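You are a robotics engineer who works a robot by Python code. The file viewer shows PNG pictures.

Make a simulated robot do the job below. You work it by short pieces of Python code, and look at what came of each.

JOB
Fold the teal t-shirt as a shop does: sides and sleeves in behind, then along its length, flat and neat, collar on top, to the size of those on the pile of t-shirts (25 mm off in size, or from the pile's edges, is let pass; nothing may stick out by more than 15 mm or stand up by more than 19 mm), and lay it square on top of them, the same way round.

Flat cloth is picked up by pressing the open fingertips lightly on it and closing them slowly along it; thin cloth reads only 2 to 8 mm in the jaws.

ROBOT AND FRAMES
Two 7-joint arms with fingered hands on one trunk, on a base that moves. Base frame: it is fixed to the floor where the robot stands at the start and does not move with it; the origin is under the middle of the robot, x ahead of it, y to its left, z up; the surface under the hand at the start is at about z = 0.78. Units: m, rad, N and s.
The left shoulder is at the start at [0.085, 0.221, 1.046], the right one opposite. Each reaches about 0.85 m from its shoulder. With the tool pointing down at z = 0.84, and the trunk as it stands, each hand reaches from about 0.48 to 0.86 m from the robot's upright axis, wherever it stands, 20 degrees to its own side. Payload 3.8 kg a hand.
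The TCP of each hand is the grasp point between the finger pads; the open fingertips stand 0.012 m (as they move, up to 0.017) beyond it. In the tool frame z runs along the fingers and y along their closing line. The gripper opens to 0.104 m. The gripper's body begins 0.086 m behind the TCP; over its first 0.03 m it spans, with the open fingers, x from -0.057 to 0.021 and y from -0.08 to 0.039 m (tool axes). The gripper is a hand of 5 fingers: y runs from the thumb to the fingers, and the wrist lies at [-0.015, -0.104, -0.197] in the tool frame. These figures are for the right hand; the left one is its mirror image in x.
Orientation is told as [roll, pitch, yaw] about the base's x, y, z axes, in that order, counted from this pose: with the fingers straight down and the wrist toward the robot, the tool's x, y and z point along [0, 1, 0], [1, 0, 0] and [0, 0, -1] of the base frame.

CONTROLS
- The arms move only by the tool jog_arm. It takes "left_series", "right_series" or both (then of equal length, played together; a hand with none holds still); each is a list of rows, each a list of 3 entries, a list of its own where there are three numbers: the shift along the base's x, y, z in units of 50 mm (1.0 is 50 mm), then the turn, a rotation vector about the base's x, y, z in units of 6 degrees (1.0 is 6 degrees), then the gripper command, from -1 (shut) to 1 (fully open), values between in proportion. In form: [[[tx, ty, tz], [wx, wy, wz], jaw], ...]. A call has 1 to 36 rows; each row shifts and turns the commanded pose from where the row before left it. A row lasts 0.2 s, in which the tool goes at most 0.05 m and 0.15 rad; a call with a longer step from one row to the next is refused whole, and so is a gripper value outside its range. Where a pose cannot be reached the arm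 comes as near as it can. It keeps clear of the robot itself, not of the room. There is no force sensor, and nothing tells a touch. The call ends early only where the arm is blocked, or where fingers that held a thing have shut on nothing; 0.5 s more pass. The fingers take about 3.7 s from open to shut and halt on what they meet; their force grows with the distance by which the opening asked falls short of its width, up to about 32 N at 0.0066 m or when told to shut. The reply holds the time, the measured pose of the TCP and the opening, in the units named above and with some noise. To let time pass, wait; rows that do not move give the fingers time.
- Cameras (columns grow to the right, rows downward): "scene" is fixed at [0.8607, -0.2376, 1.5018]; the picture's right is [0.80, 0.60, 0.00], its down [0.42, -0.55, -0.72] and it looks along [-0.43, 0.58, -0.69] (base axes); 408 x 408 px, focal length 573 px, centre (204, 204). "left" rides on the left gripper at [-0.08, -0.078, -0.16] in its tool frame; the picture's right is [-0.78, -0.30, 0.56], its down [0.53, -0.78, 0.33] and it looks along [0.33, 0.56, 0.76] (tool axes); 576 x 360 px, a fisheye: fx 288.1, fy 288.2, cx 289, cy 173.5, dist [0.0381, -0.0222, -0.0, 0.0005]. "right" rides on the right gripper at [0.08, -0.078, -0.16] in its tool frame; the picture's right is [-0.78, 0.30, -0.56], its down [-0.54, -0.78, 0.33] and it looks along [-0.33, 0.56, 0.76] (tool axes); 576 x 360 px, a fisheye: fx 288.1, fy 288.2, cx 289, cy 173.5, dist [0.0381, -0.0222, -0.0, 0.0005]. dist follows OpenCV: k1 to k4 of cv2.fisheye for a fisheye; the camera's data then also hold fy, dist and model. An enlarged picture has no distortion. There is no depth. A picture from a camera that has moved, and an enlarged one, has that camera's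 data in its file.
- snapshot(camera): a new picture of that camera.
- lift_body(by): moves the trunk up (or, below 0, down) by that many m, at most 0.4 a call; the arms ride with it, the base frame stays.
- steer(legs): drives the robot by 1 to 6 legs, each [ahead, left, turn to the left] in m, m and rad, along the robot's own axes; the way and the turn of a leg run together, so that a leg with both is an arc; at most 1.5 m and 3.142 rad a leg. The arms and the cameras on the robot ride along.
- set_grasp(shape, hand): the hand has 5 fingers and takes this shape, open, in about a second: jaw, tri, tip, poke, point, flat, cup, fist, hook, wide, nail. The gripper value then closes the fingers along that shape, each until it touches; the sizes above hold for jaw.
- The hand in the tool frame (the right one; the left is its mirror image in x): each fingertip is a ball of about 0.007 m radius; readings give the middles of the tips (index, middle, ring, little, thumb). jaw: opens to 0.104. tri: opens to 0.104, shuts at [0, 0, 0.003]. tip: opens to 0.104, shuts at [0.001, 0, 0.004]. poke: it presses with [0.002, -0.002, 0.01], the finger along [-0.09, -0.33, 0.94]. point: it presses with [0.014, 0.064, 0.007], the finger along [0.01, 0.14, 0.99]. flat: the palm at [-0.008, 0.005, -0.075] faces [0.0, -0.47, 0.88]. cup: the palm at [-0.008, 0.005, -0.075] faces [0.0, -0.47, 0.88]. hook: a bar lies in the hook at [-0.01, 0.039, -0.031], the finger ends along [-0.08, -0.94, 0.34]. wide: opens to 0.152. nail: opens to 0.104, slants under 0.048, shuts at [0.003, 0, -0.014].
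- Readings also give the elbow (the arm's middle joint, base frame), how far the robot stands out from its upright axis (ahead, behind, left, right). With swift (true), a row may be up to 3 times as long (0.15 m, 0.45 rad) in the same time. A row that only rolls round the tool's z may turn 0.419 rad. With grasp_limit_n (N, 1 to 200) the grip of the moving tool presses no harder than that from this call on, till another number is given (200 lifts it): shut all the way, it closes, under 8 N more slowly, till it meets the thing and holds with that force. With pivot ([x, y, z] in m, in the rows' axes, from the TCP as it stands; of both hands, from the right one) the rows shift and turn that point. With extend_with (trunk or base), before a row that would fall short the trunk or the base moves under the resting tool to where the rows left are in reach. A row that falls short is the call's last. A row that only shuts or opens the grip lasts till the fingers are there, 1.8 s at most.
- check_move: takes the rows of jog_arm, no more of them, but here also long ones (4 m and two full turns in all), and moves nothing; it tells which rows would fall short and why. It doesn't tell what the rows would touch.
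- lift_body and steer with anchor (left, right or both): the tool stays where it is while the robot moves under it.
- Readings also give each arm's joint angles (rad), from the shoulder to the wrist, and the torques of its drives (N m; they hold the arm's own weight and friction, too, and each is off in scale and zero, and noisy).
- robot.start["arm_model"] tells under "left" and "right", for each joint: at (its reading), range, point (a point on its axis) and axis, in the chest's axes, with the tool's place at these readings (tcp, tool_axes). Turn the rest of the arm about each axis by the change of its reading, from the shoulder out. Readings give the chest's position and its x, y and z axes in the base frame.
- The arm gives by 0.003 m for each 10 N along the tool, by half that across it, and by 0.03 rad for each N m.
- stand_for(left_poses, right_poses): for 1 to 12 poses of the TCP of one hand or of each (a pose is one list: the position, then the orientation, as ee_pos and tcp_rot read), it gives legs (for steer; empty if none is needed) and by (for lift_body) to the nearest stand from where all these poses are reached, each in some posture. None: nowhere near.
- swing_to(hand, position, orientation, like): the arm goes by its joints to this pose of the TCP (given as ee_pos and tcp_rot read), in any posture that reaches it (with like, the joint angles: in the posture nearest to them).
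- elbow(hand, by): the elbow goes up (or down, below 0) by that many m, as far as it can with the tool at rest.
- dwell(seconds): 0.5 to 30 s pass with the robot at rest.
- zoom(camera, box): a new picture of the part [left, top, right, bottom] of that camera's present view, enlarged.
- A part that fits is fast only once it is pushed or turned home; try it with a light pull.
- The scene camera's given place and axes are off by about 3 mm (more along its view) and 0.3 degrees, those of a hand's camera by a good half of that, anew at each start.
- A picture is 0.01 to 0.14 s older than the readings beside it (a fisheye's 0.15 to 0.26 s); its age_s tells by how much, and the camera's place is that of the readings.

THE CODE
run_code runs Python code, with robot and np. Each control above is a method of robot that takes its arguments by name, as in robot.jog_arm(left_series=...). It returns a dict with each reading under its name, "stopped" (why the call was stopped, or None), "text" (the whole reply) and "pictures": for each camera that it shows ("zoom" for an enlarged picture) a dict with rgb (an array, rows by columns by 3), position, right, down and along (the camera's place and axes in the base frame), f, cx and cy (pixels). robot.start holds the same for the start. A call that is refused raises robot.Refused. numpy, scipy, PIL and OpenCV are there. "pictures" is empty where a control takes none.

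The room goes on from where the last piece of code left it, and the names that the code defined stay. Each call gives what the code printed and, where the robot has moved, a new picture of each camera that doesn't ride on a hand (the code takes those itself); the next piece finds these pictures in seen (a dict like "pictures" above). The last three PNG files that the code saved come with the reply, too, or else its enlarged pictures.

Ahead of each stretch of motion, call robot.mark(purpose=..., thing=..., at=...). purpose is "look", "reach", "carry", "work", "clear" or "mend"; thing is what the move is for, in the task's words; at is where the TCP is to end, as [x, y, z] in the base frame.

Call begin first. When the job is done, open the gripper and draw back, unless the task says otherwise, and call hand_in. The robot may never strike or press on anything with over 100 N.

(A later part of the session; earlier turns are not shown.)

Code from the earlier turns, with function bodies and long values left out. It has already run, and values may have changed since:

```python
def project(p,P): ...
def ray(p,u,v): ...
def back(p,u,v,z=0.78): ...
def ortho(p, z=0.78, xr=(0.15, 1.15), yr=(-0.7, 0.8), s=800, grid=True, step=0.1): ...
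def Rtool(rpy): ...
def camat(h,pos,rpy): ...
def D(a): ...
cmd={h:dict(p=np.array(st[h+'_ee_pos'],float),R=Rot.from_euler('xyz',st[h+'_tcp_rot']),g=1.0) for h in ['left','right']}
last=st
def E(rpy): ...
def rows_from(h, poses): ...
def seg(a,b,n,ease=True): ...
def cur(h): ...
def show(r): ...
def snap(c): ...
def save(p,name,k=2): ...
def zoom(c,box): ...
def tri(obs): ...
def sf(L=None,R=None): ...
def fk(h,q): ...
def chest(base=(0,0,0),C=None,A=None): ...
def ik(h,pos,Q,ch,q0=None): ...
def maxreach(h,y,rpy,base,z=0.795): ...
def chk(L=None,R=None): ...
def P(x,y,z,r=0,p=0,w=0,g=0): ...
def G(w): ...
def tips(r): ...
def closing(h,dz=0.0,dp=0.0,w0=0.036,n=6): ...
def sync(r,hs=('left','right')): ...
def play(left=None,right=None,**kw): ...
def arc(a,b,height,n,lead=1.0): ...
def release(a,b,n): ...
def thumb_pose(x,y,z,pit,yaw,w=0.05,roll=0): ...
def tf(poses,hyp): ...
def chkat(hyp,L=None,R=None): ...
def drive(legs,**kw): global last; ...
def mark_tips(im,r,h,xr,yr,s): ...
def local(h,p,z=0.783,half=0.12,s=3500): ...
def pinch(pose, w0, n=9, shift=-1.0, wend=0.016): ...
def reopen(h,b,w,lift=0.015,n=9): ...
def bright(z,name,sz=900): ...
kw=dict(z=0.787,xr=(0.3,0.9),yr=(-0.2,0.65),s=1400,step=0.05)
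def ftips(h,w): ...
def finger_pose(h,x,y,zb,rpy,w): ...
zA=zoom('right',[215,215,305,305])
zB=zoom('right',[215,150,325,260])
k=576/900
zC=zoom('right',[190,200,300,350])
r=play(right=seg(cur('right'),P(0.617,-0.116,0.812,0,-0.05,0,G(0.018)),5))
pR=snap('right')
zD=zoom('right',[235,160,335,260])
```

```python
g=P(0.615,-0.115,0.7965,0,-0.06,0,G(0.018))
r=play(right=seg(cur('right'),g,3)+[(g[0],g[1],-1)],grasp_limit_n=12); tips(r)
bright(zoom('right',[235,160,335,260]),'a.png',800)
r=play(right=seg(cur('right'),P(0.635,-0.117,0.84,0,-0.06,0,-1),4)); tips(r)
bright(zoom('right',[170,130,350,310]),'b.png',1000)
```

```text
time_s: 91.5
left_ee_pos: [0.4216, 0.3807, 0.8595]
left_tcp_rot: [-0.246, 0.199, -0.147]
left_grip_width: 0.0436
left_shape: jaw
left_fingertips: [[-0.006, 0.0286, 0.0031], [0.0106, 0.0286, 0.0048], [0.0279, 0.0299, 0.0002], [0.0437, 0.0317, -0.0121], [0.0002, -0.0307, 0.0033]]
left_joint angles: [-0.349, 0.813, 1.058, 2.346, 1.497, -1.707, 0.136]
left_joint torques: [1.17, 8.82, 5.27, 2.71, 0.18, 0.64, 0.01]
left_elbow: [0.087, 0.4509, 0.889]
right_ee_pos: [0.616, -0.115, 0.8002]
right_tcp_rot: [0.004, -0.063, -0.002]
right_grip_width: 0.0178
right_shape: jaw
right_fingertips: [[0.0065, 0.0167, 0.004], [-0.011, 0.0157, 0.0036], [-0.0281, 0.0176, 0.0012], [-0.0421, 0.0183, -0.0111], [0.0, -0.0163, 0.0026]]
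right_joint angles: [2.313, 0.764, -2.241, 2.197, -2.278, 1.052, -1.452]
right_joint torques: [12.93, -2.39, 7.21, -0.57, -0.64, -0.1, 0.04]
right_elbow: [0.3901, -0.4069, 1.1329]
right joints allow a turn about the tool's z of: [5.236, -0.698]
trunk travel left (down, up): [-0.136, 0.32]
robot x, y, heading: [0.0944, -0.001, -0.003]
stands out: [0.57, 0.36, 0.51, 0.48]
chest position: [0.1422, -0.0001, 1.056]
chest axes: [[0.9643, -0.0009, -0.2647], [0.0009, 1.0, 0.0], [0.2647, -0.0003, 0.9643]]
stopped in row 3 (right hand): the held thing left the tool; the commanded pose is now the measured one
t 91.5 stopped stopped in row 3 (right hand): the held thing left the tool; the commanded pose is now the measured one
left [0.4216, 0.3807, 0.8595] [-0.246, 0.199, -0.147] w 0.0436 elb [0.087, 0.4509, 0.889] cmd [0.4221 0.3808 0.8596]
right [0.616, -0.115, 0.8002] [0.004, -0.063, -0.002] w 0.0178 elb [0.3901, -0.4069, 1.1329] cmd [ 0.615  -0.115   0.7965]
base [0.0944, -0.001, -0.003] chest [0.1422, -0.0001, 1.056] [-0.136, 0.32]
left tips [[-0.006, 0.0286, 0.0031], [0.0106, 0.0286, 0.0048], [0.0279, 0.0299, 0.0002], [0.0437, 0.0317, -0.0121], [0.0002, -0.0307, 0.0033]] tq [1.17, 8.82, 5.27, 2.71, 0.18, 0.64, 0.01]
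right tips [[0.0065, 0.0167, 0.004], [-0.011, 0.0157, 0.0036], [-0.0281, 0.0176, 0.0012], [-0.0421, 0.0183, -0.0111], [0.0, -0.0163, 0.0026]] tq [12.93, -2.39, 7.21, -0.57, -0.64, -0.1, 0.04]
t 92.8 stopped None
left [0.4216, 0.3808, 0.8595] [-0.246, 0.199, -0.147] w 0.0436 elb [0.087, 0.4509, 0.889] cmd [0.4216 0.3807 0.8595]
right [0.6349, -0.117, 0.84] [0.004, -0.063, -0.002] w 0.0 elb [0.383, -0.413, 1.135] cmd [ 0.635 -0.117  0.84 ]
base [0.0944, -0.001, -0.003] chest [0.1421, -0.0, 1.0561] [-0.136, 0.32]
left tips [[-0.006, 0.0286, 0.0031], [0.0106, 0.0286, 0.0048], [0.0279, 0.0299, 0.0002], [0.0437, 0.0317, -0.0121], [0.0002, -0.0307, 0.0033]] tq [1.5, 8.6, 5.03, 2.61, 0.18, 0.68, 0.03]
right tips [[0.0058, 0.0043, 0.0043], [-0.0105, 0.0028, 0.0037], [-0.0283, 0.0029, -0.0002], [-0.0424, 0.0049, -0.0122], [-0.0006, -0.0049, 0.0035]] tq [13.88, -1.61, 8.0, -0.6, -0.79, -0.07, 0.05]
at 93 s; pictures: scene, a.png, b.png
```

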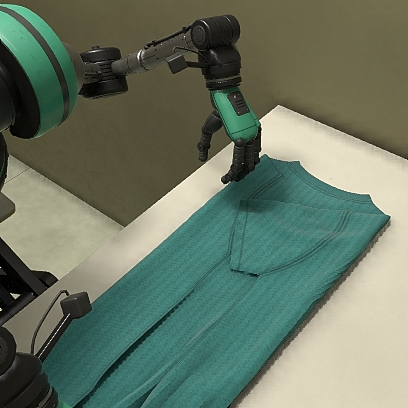

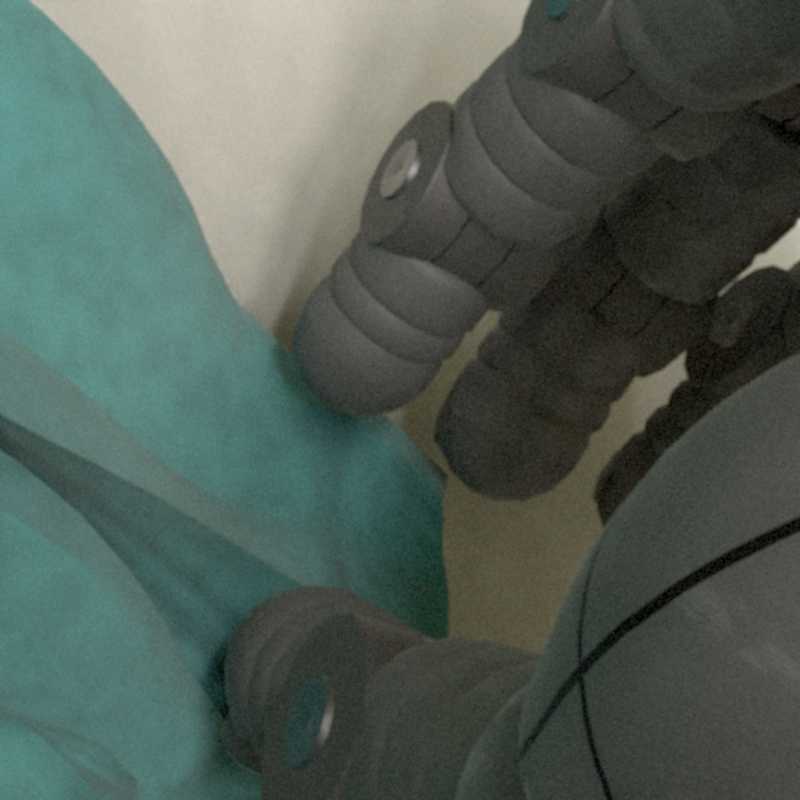

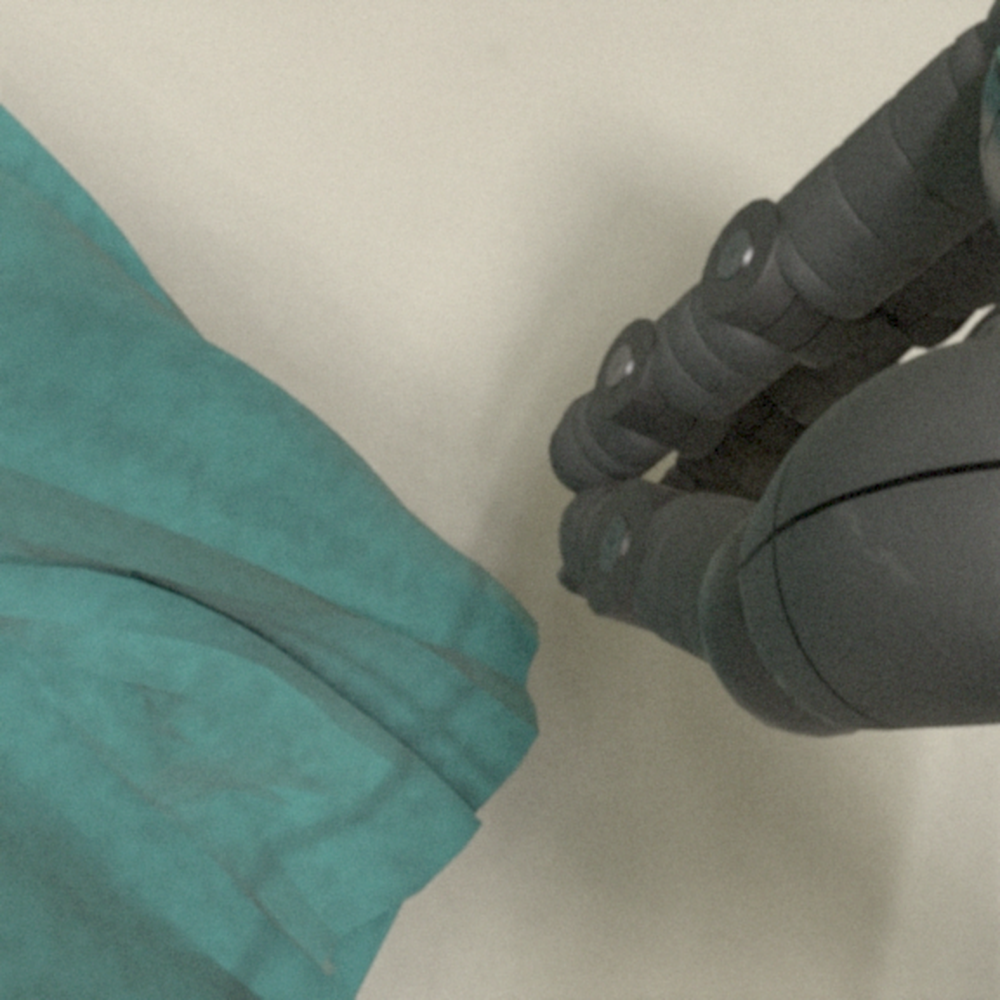

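```python
import re
def go(left=None,right=None,tries=4,**kw):
    # for pinching: go on with the remaining rows after a stop that only reports a lost touch
    for _ in range(tries):
        a={}
        if left is not None: a['left']=left
        if right is not None: a['right']=right
        global last
        args={h+'_series':rows_from(h,s) for h,s in a.items()}
        r=robot.jog_arm(**args,**kw); last=r
        if not r['stopped']:
            for h,s in a.items(): q,Q,g=s[-1]; cmd[h]=dict(p=np.array(q,float),R=Q,g=g)
            break
        print(r['stopped']); sync(r)
        n=int(re.search(r'row (\d+)',r['stopped']).group(1))
        for h,s in a.items(): cmd[h]['g']=s[n-1][2]
        if 'held thing left' not in r['stopped']: break
        if left is not None: left=left[n-1:]
        if right is not None: right=right[n-1:]
    show(r); return r
zE=zoom('right',[200,180,320,300]); bright(zE,'a.png',900)
ortho(zE,z=0.802,xr=(0.55,0.67),yr=(-0.16,-0.04),s=7500,step=0.01).save('b.png')
```

```text
at 93 s; pictures: a.png, b.png
```

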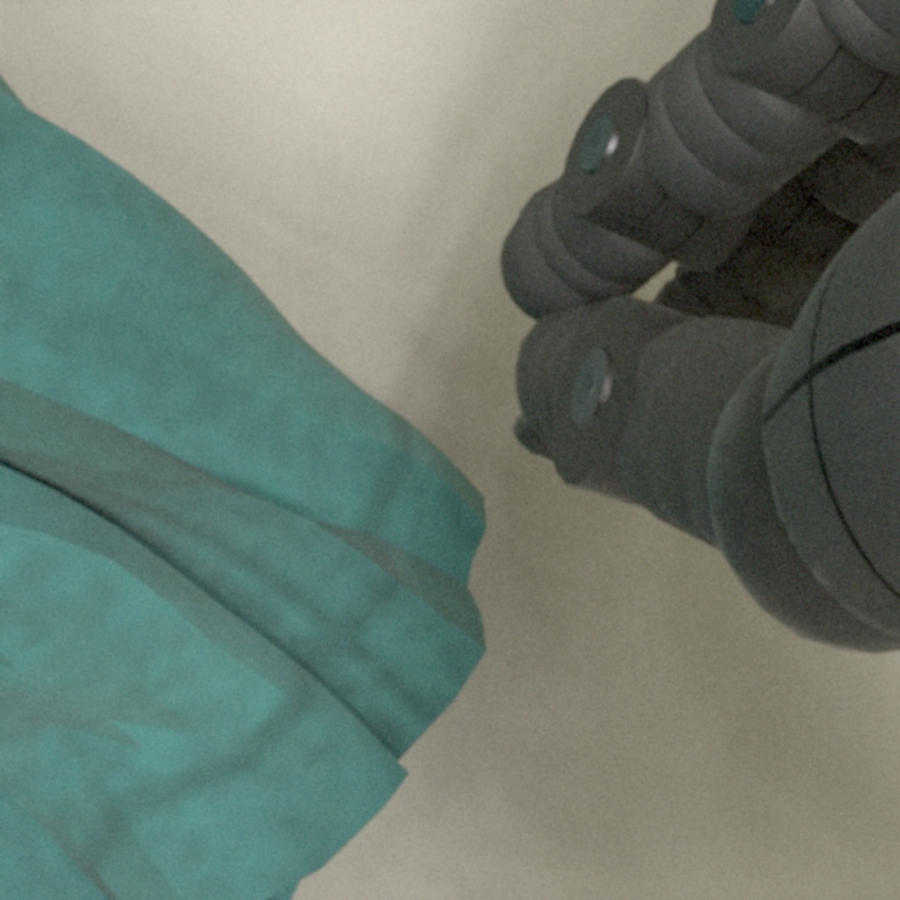

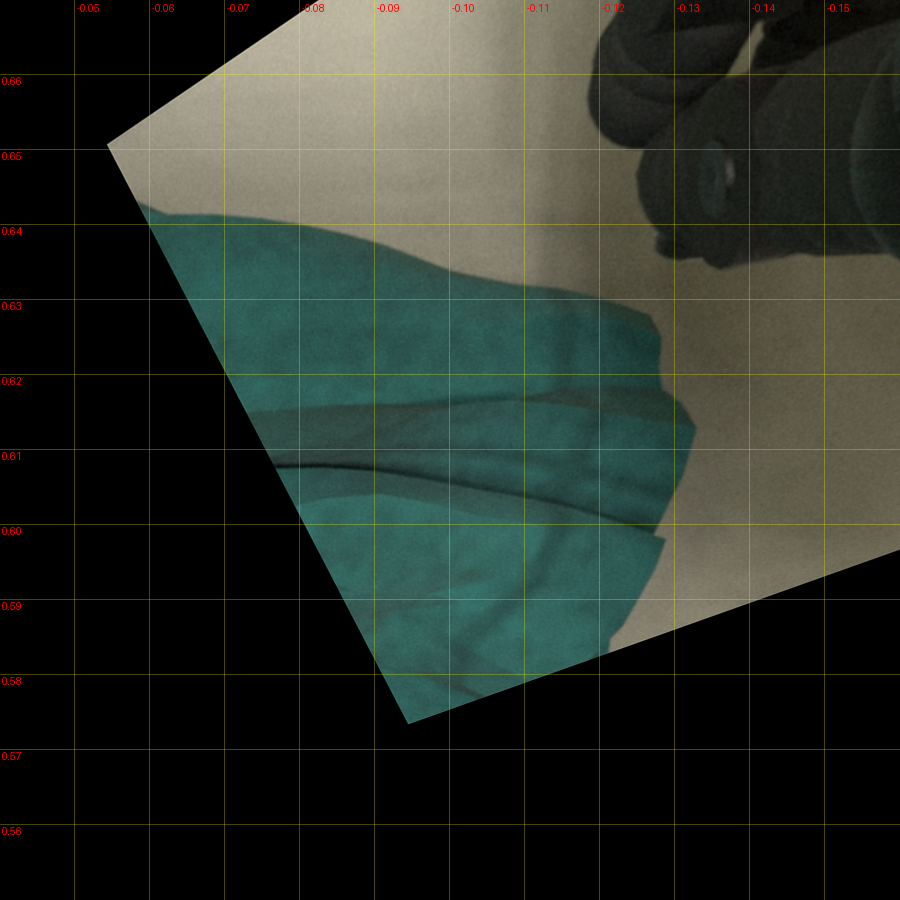

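```python
a=P(0.610,-0.112,0.818,0,-0.06,0,G(0.019)); g=P(0.610,-0.112,0.7965,0,-0.06,0,G(0.019))
cmd['right']['g']=G(0.019)
r=go(right=seg(cur('right'),a,4)+seg(a,g,3)+[g]); tips(r)
bright(zoom('right',[235,160,335,260]),'a.png',800)
r=go(right=[(g[0],g[1],-1)],grasp_limit_n=12); tips(r)
bright(zoom('right',[235,160,335,260]),'b.png',800)
```

```text
t 95.0 stopped None
left [0.4215, 0.3808, 0.8595] [-0.246, 0.199, -0.147] w 0.0436 elb [0.087, 0.4509, 0.889] cmd [0.4216 0.3807 0.8595]
right [0.61, -0.112, 0.7974] [0.004, -0.063, -0.002] w 0.0186 elb [0.391, -0.4129, 1.1169] cmd [ 0.61   -0.112   0.7965]
base [0.0944, -0.001, -0.003] chest [0.1419, -0.0, 1.0562] [-0.136, 0.32]
left tips [[-0.006, 0.0286, 0.0031], [0.0106, 0.0286, 0.0048], [0.0279, 0.0299, 0.0002], [0.0437, 0.0317, -0.0121], [0.0002, -0.0307, 0.0033]] tq [1.45, 8.34, 4.77, 2.73, 0.18, 0.68, 0.03]
right tips [[0.006, 0.0165, 0.0042], [-0.0105, 0.0167, 0.0042], [-0.0279, 0.0173, 0.0003], [-0.0425, 0.0195, -0.0122], [0.0001, -0.0166, 0.0024]] tq [12.21, -1.55, 6.78, 0.24, -0.34, -0.07, -0.07]
t 96.6 stopped None
left [0.421, 0.3808, 0.8596] [-0.246, 0.199, -0.147] w 0.0436 elb [0.087, 0.4509, 0.889] cmd [0.4216 0.3807 0.8595]
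right [0.6101, -0.1119, 0.7984] [0.003, -0.065, -0.002] w 0.0 elb [0.3911, -0.412, 1.1171] cmd [ 0.61   -0.112   0.7965]
base [0.0944, -0.001, -0.003] chest [0.1416, -0.0, 1.0562] [-0.136, 0.32]
left tips [[-0.006, 0.0286, 0.0031], [0.0106, 0.0286, 0.0048], [0.0279, 0.0299, 0.0002], [0.0437, 0.0317, -0.0121], [0.0002, -0.0307, 0.0033]] tq [1.45, 8.54, 4.96, 3.0, 0.19, 0.68, -0.01]
right tips [[0.0074, 0.0042, 0.0048], [-0.0111, 0.0045, 0.0051], [-0.0284, -0.0009, 0.0001], [-0.0426, 0.0021, -0.0121], [-0.0003, -0.0093, 0.0042]] tq [11.59, -1.93, 6.14, 0.13, -0.36, -0.06, -0.05]
at 97 s; pictures: scene, a.png, b.png
```

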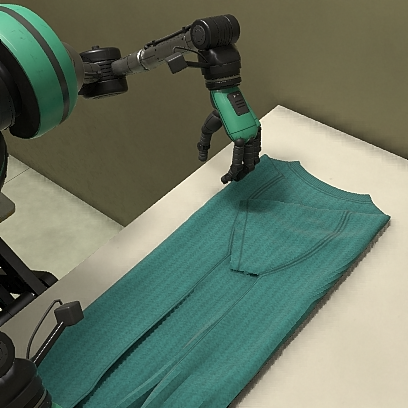

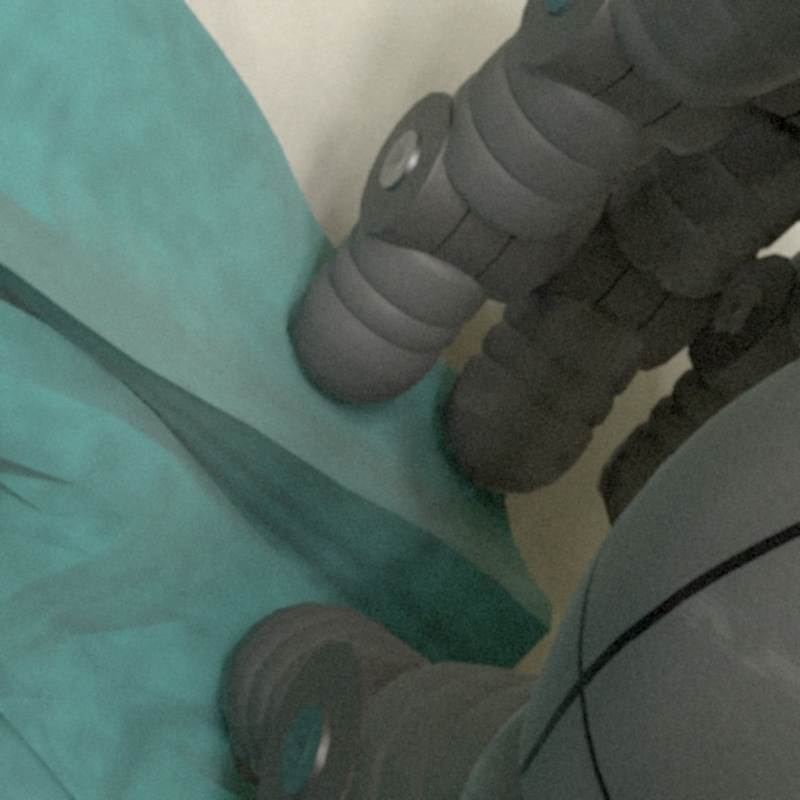

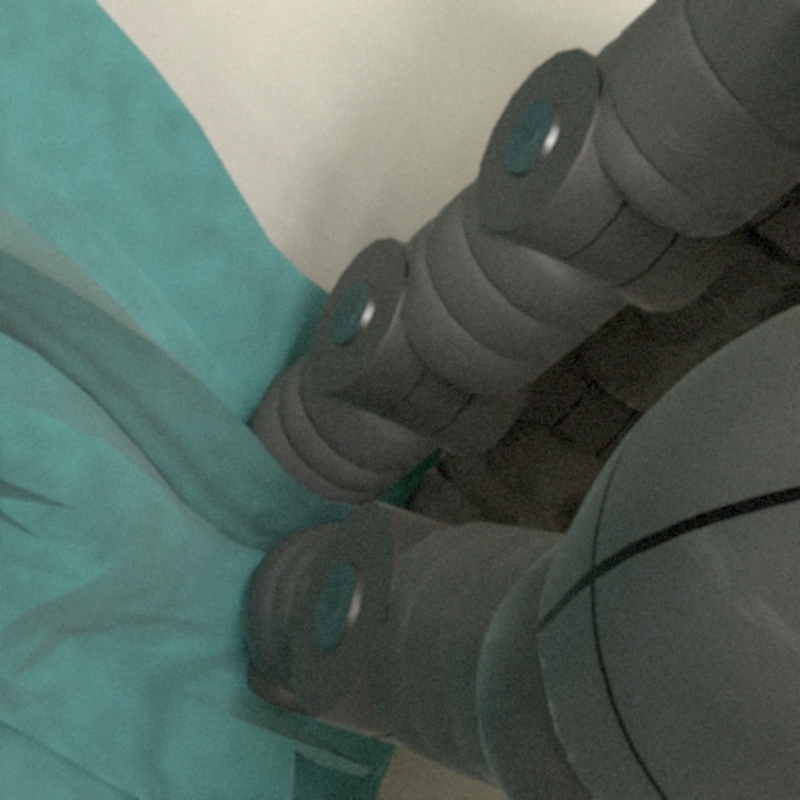

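```python
robot.mark(purpose='mend',thing='teal t-shirt: pull the far hem corner taut',at=[0.715,-0.107,0.83])
a=P(0.63,-0.112,0.825,0,-0.06,0,-1); b=P(0.715,-0.107,0.832,0,0.1,0,-1)
r=play(right=seg(cur('right'),a,3,False)+seg(a,b,6)); tips(r)
pR=snap('right'); pS=snap('scene'); save(pR,'r.png'); ortho(pS,**kw).save('so.png')
bright(zoom('right',[130,150,330,350]),'b.png',1000)
```

```text
t 98.8 stopped None
left [0.4215, 0.3807, 0.8595] [-0.246, 0.199, -0.147] w 0.0436 elb [0.087, 0.451, 0.89] cmd [0.4216 0.3807 0.8595]
right [0.7152, -0.1065, 0.8318] [0.005, 0.1, -0.002] w 0.0 elb [0.424, -0.3639, 1.125] cmd [ 0.715 -0.107  0.832]
base [0.0944, -0.001, -0.003] chest [0.1417, 0.0001, 1.057] [-0.136, 0.32]
left tips [[-0.006, 0.0286, 0.0031], [0.0106, 0.0286, 0.0048], [0.0279, 0.0299, 0.0002], [0.0437, 0.0317, -0.0121], [0.0002, -0.0307, 0.0033]] tq [1.4, 8.85, 5.11, 2.6, 0.21, 0.67, -0.02]
right tips [[0.0074, 0.0042, 0.0048], [-0.0113, 0.0042, 0.005], [-0.0284, -0.0009, 0.0001], [-0.0426, 0.0021, -0.0121], [-0.0002, -0.0076, 0.0046]] tq [16.89, -1.21, 8.25, -0.96, -0.57, -0.43, 0.04]
at 99 s; pictures: scene, r.png, so.png, b.png
```

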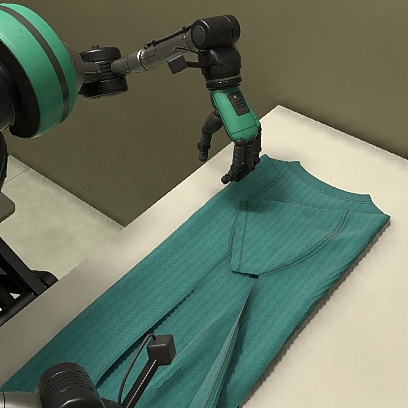

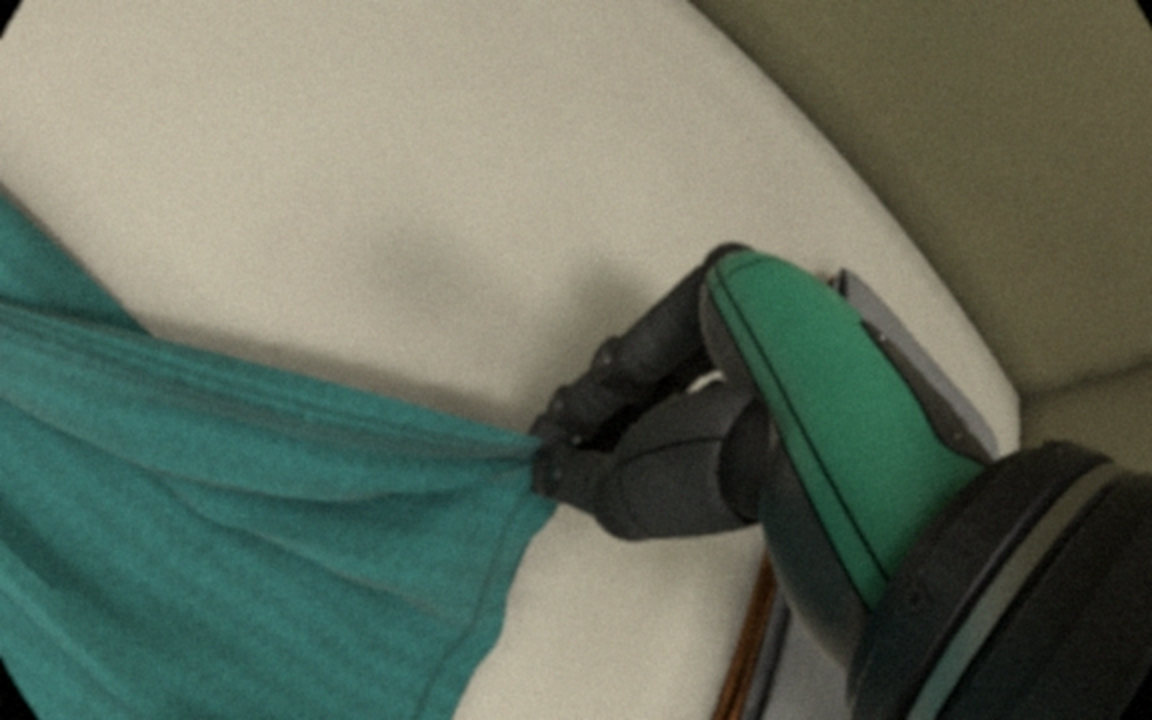

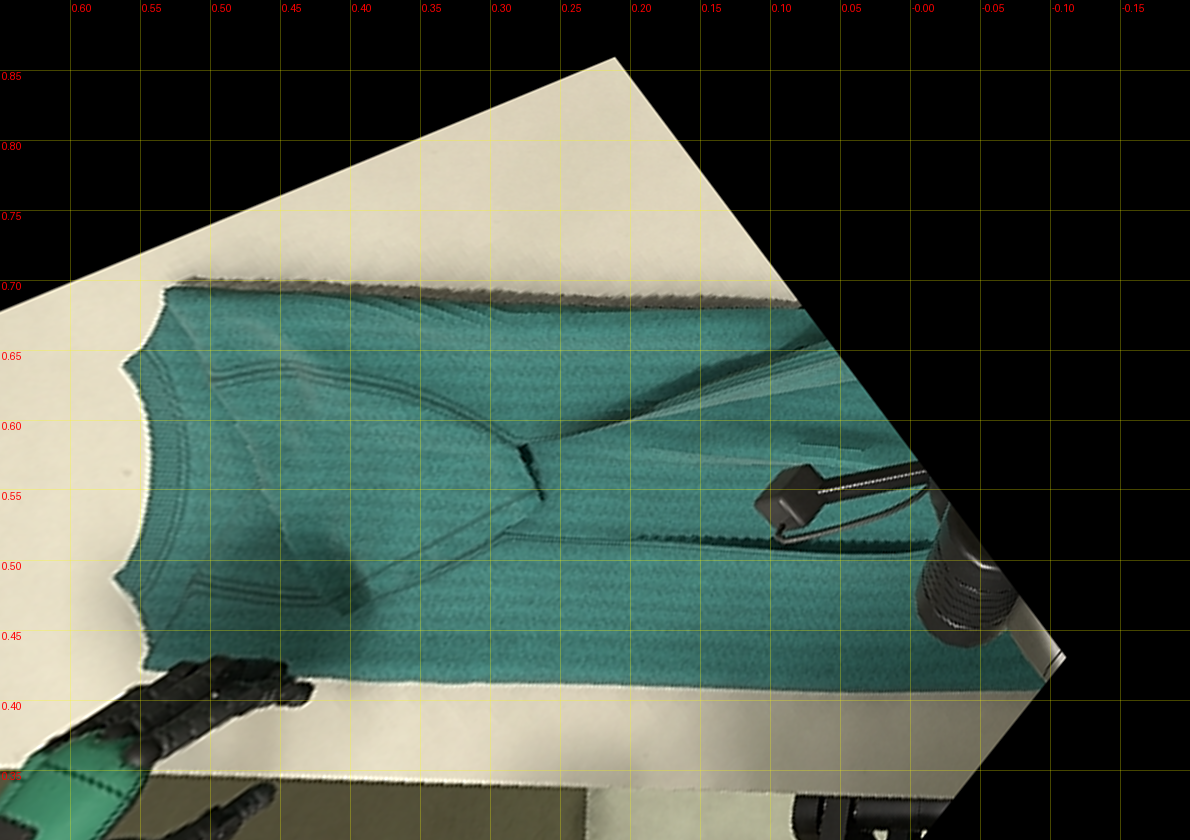

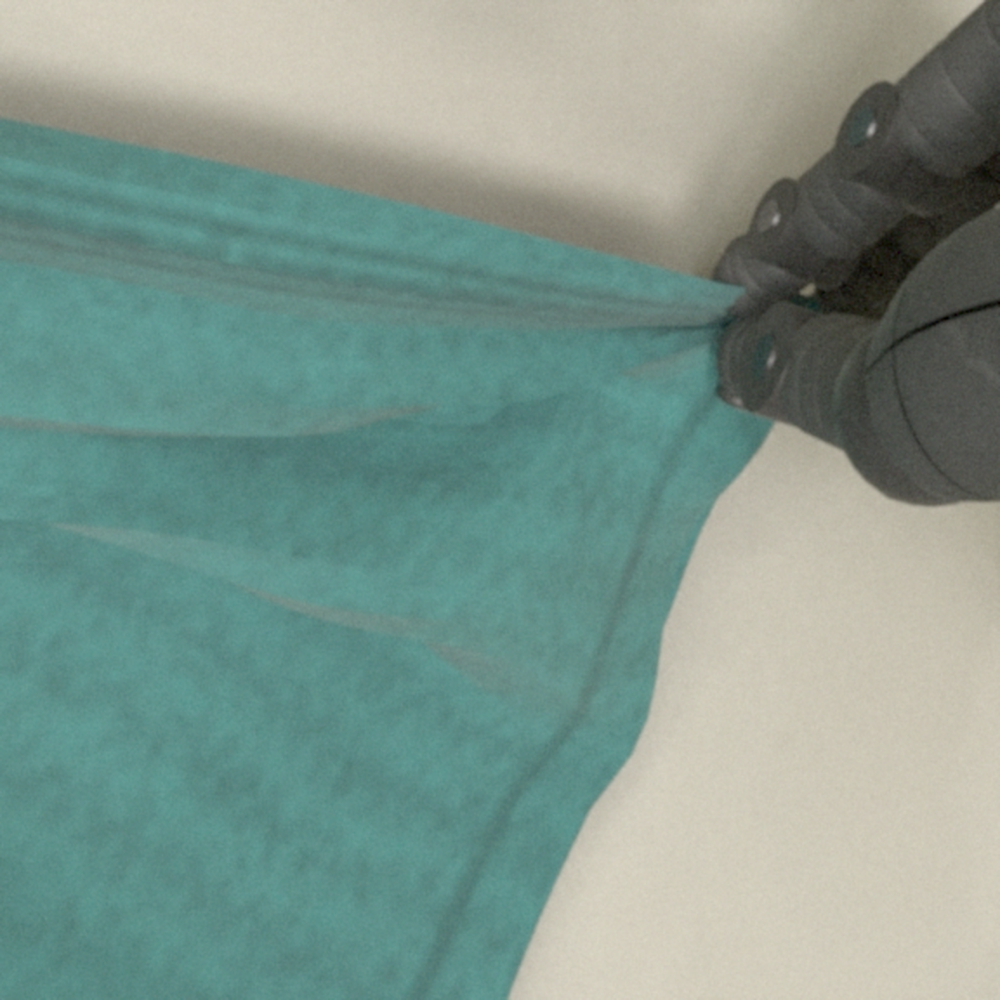

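```python
r=play(right=seg(cur('right'),P(0.765,-0.098,0.83,0,0.25,0,-1),5))
pR=snap('right'); pS=snap('scene'); save(pR,'r.png'); ortho(pS,**kw).save('so.png')
```

```text
t 100.2 stopped None
left [0.4214, 0.3809, 0.8594] [-0.246, 0.199, -0.147] w 0.0436 elb [0.087, 0.451, 0.89] cmd [0.4216 0.3807 0.8595]
right [0.765, -0.0973, 0.83] [0.0, 0.248, -0.002] w 0.0 elb [0.454, -0.3099, 1.1022] cmd [ 0.765 -0.098  0.83 ]
base [0.0944, -0.001, -0.003] chest [0.1417, 0.0002, 1.057] [-0.136, 0.32]
at 100 s; pictures: scene, r.png, so.png
```

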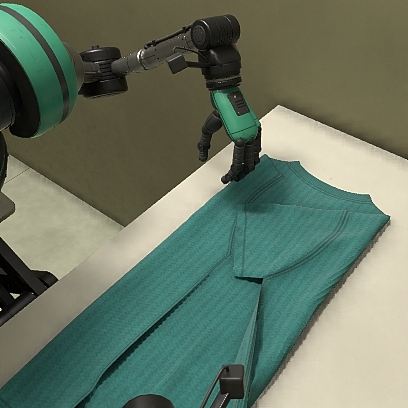

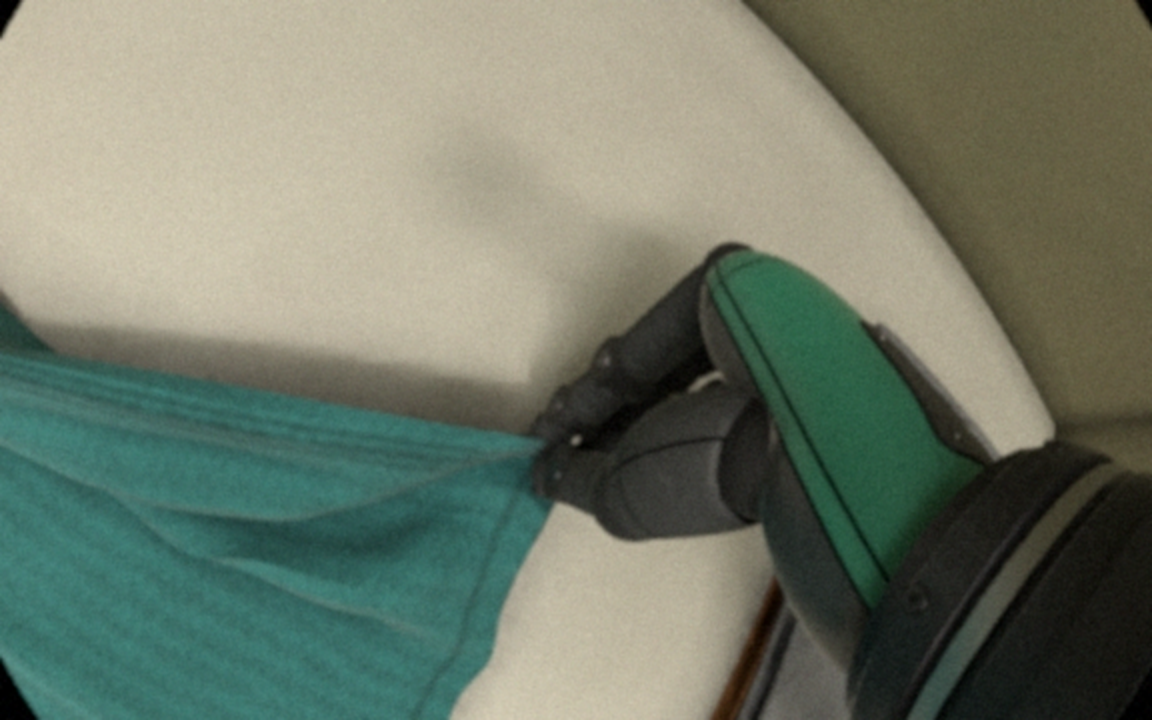

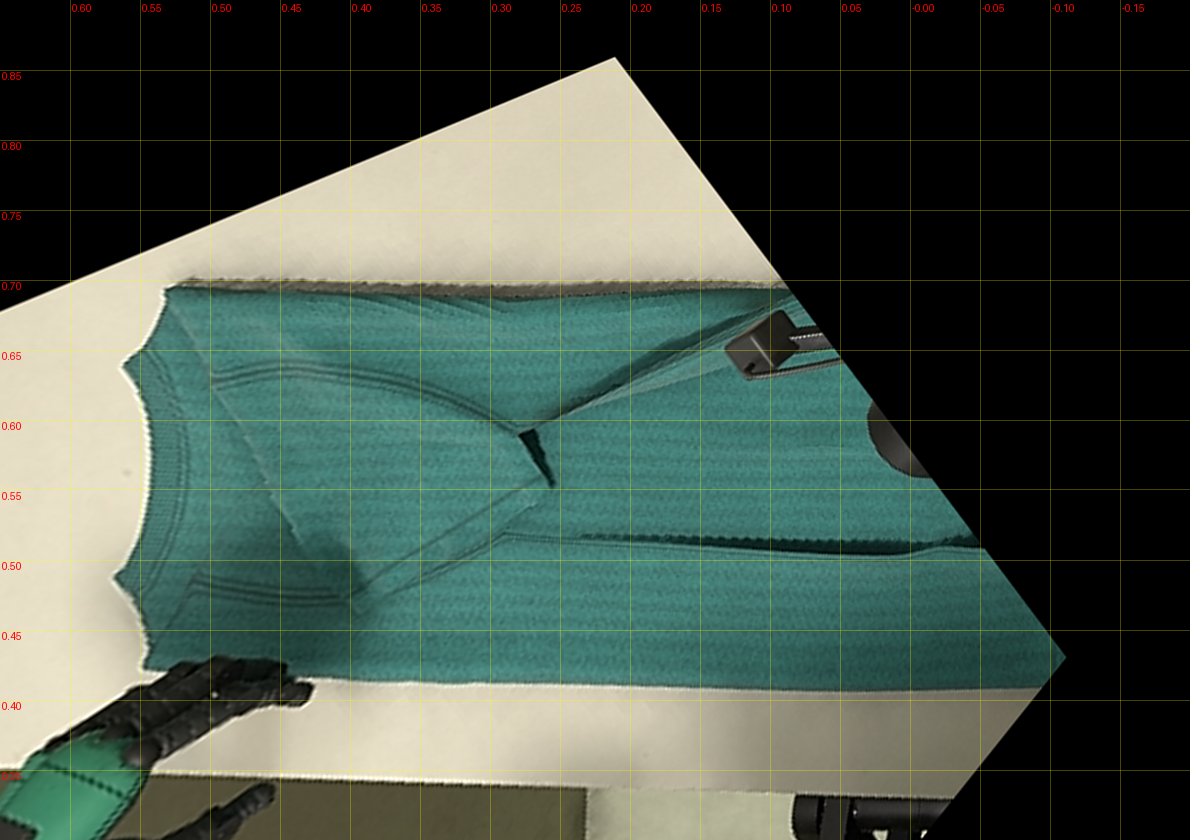

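```python
robot.mark(purpose='work',thing='teal t-shirt: fold the far hem corner in',at=[0.59,-0.116,0.808])
Rs=arc(cur('right'),P(0.59,-0.116,0.808,0,-0.42,0,-1),0.045,12,0.7); t=chk(None,Rs); print(t)
if t.startswith('every'): r=play(right=Rs)
pR=snap('right'); pS=snap('scene'); ortho(pS,**kw).save('so.png')
local('right',pR,z=0.79,half=0.16,s=3000).save('r.png')
bright(zoom('right',[120,90,340,310]),'b.png',1000)
```

```text
every row is in reach
t 103.2 stopped None
left [0.4213, 0.381, 0.8593] [-0.246, 0.199, -0.147] w 0.0436 elb [0.088, 0.451, 0.8881] cmd [0.4216 0.3807 0.8595]
right [0.5895, -0.1159, 0.8074] [0.002, -0.419, -0.002] w 0.0 elb [0.3941, -0.4049, 1.128] cmd [ 0.59  -0.116  0.808]
base [0.0944, -0.001, -0.003] chest [0.1424, 0.0001, 1.0549] [-0.136, 0.32]
at 103 s; pictures: scene, so.png, r.png, b.png
```

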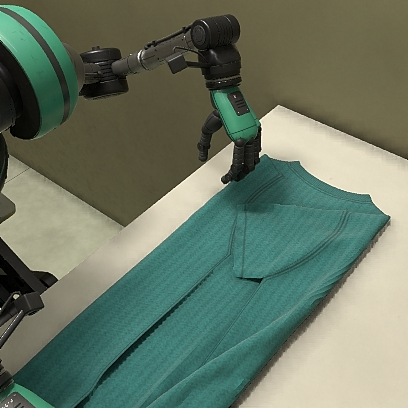

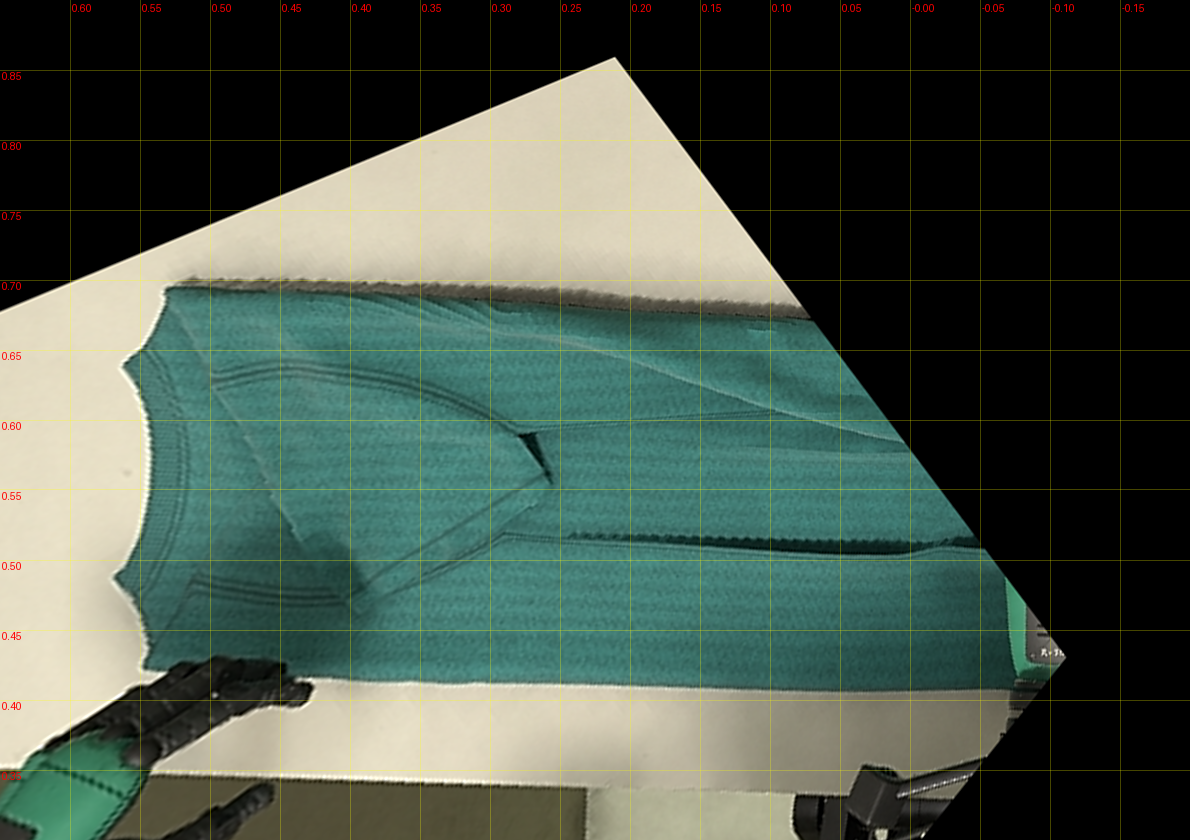

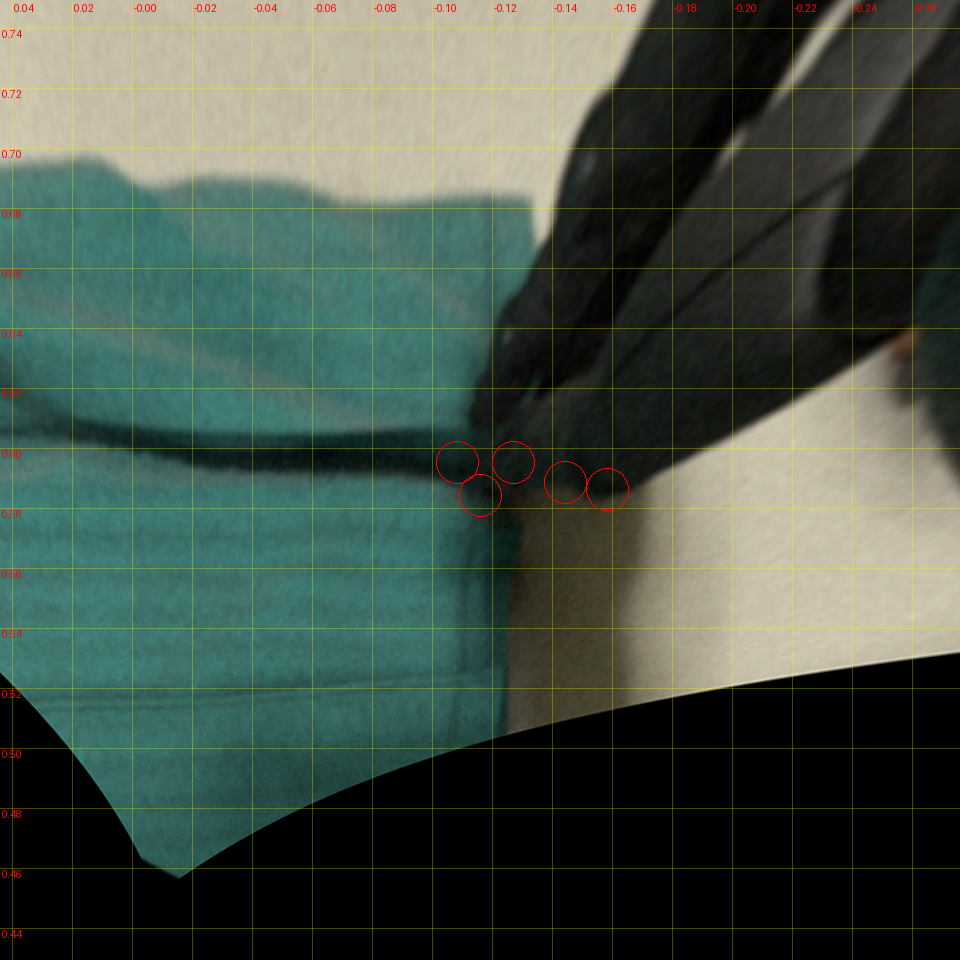

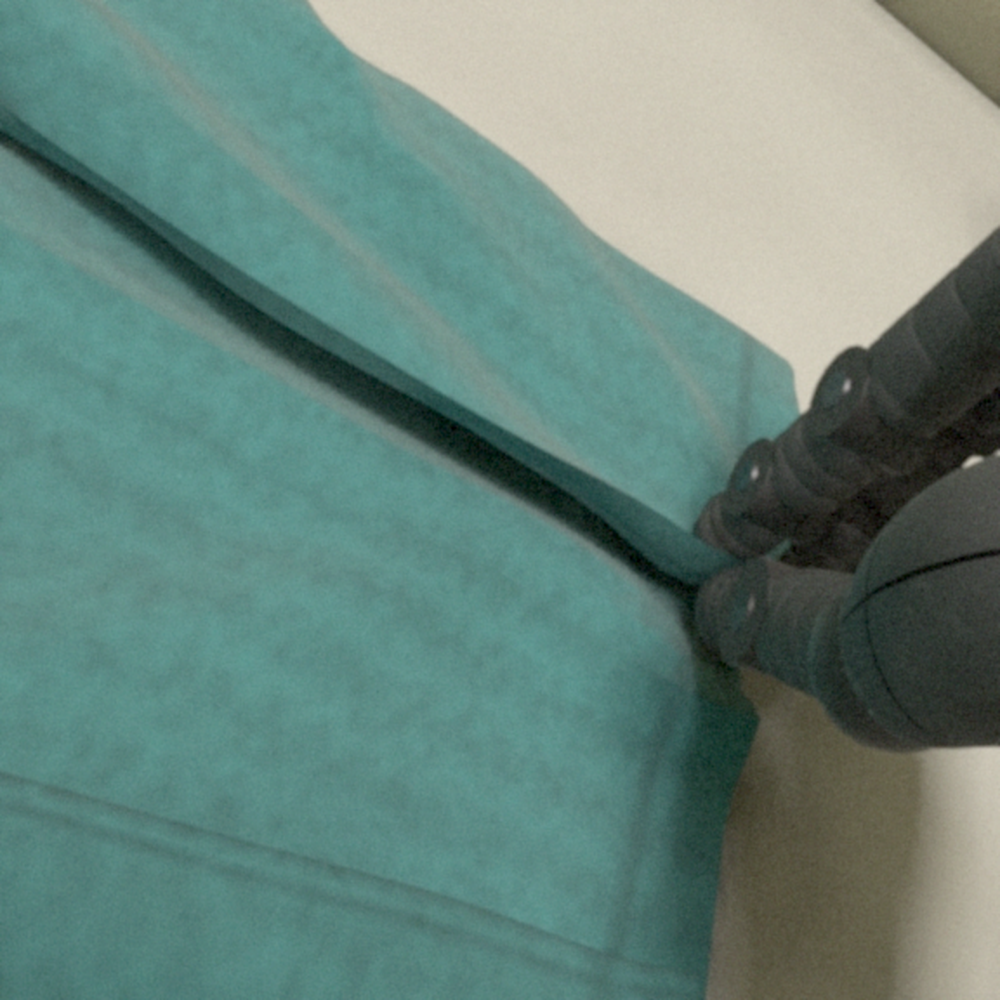

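```python
robot.mark(purpose='clear',thing='far hem corner of the teal t-shirt',at=[0.60,-0.11,0.88])
R5=finger_pose('right',0.598,-0.118,0.81,[0,-0.25,0],0.035)
R6=P(0.60,-0.125,0.90,0,0.05,0.3,G(0.06))
r=go(right=release(cur('right'),R5,5)+seg(R5,R6,5))
pR=snap('right'); pS=snap('scene'); ortho(pS,**kw).save('so.png')
ortho(pR,**kw).save('r.png')
bright(zoom('right',[120,110,350,340]),'b.png',1000)
```

```text
t 106.4 stopped None
left [0.4213, 0.3808, 0.8594] [-0.246, 0.199, -0.147] w 0.0436 elb [0.0869, 0.4511, 0.8891] cmd [0.4216 0.3807 0.8595]
right [0.5995, -0.1248, 0.9004] [0.002, 0.051, 0.302] w 0.0578 elb [0.339, -0.442, 1.1561] cmd [ 0.6   -0.125  0.9  ]
base [0.0944, -0.001, -0.003] chest [0.1417, 0.0002, 1.0568] [-0.136, 0.32]
at 106 s; pictures: scene, so.png, r.png, b.png
```

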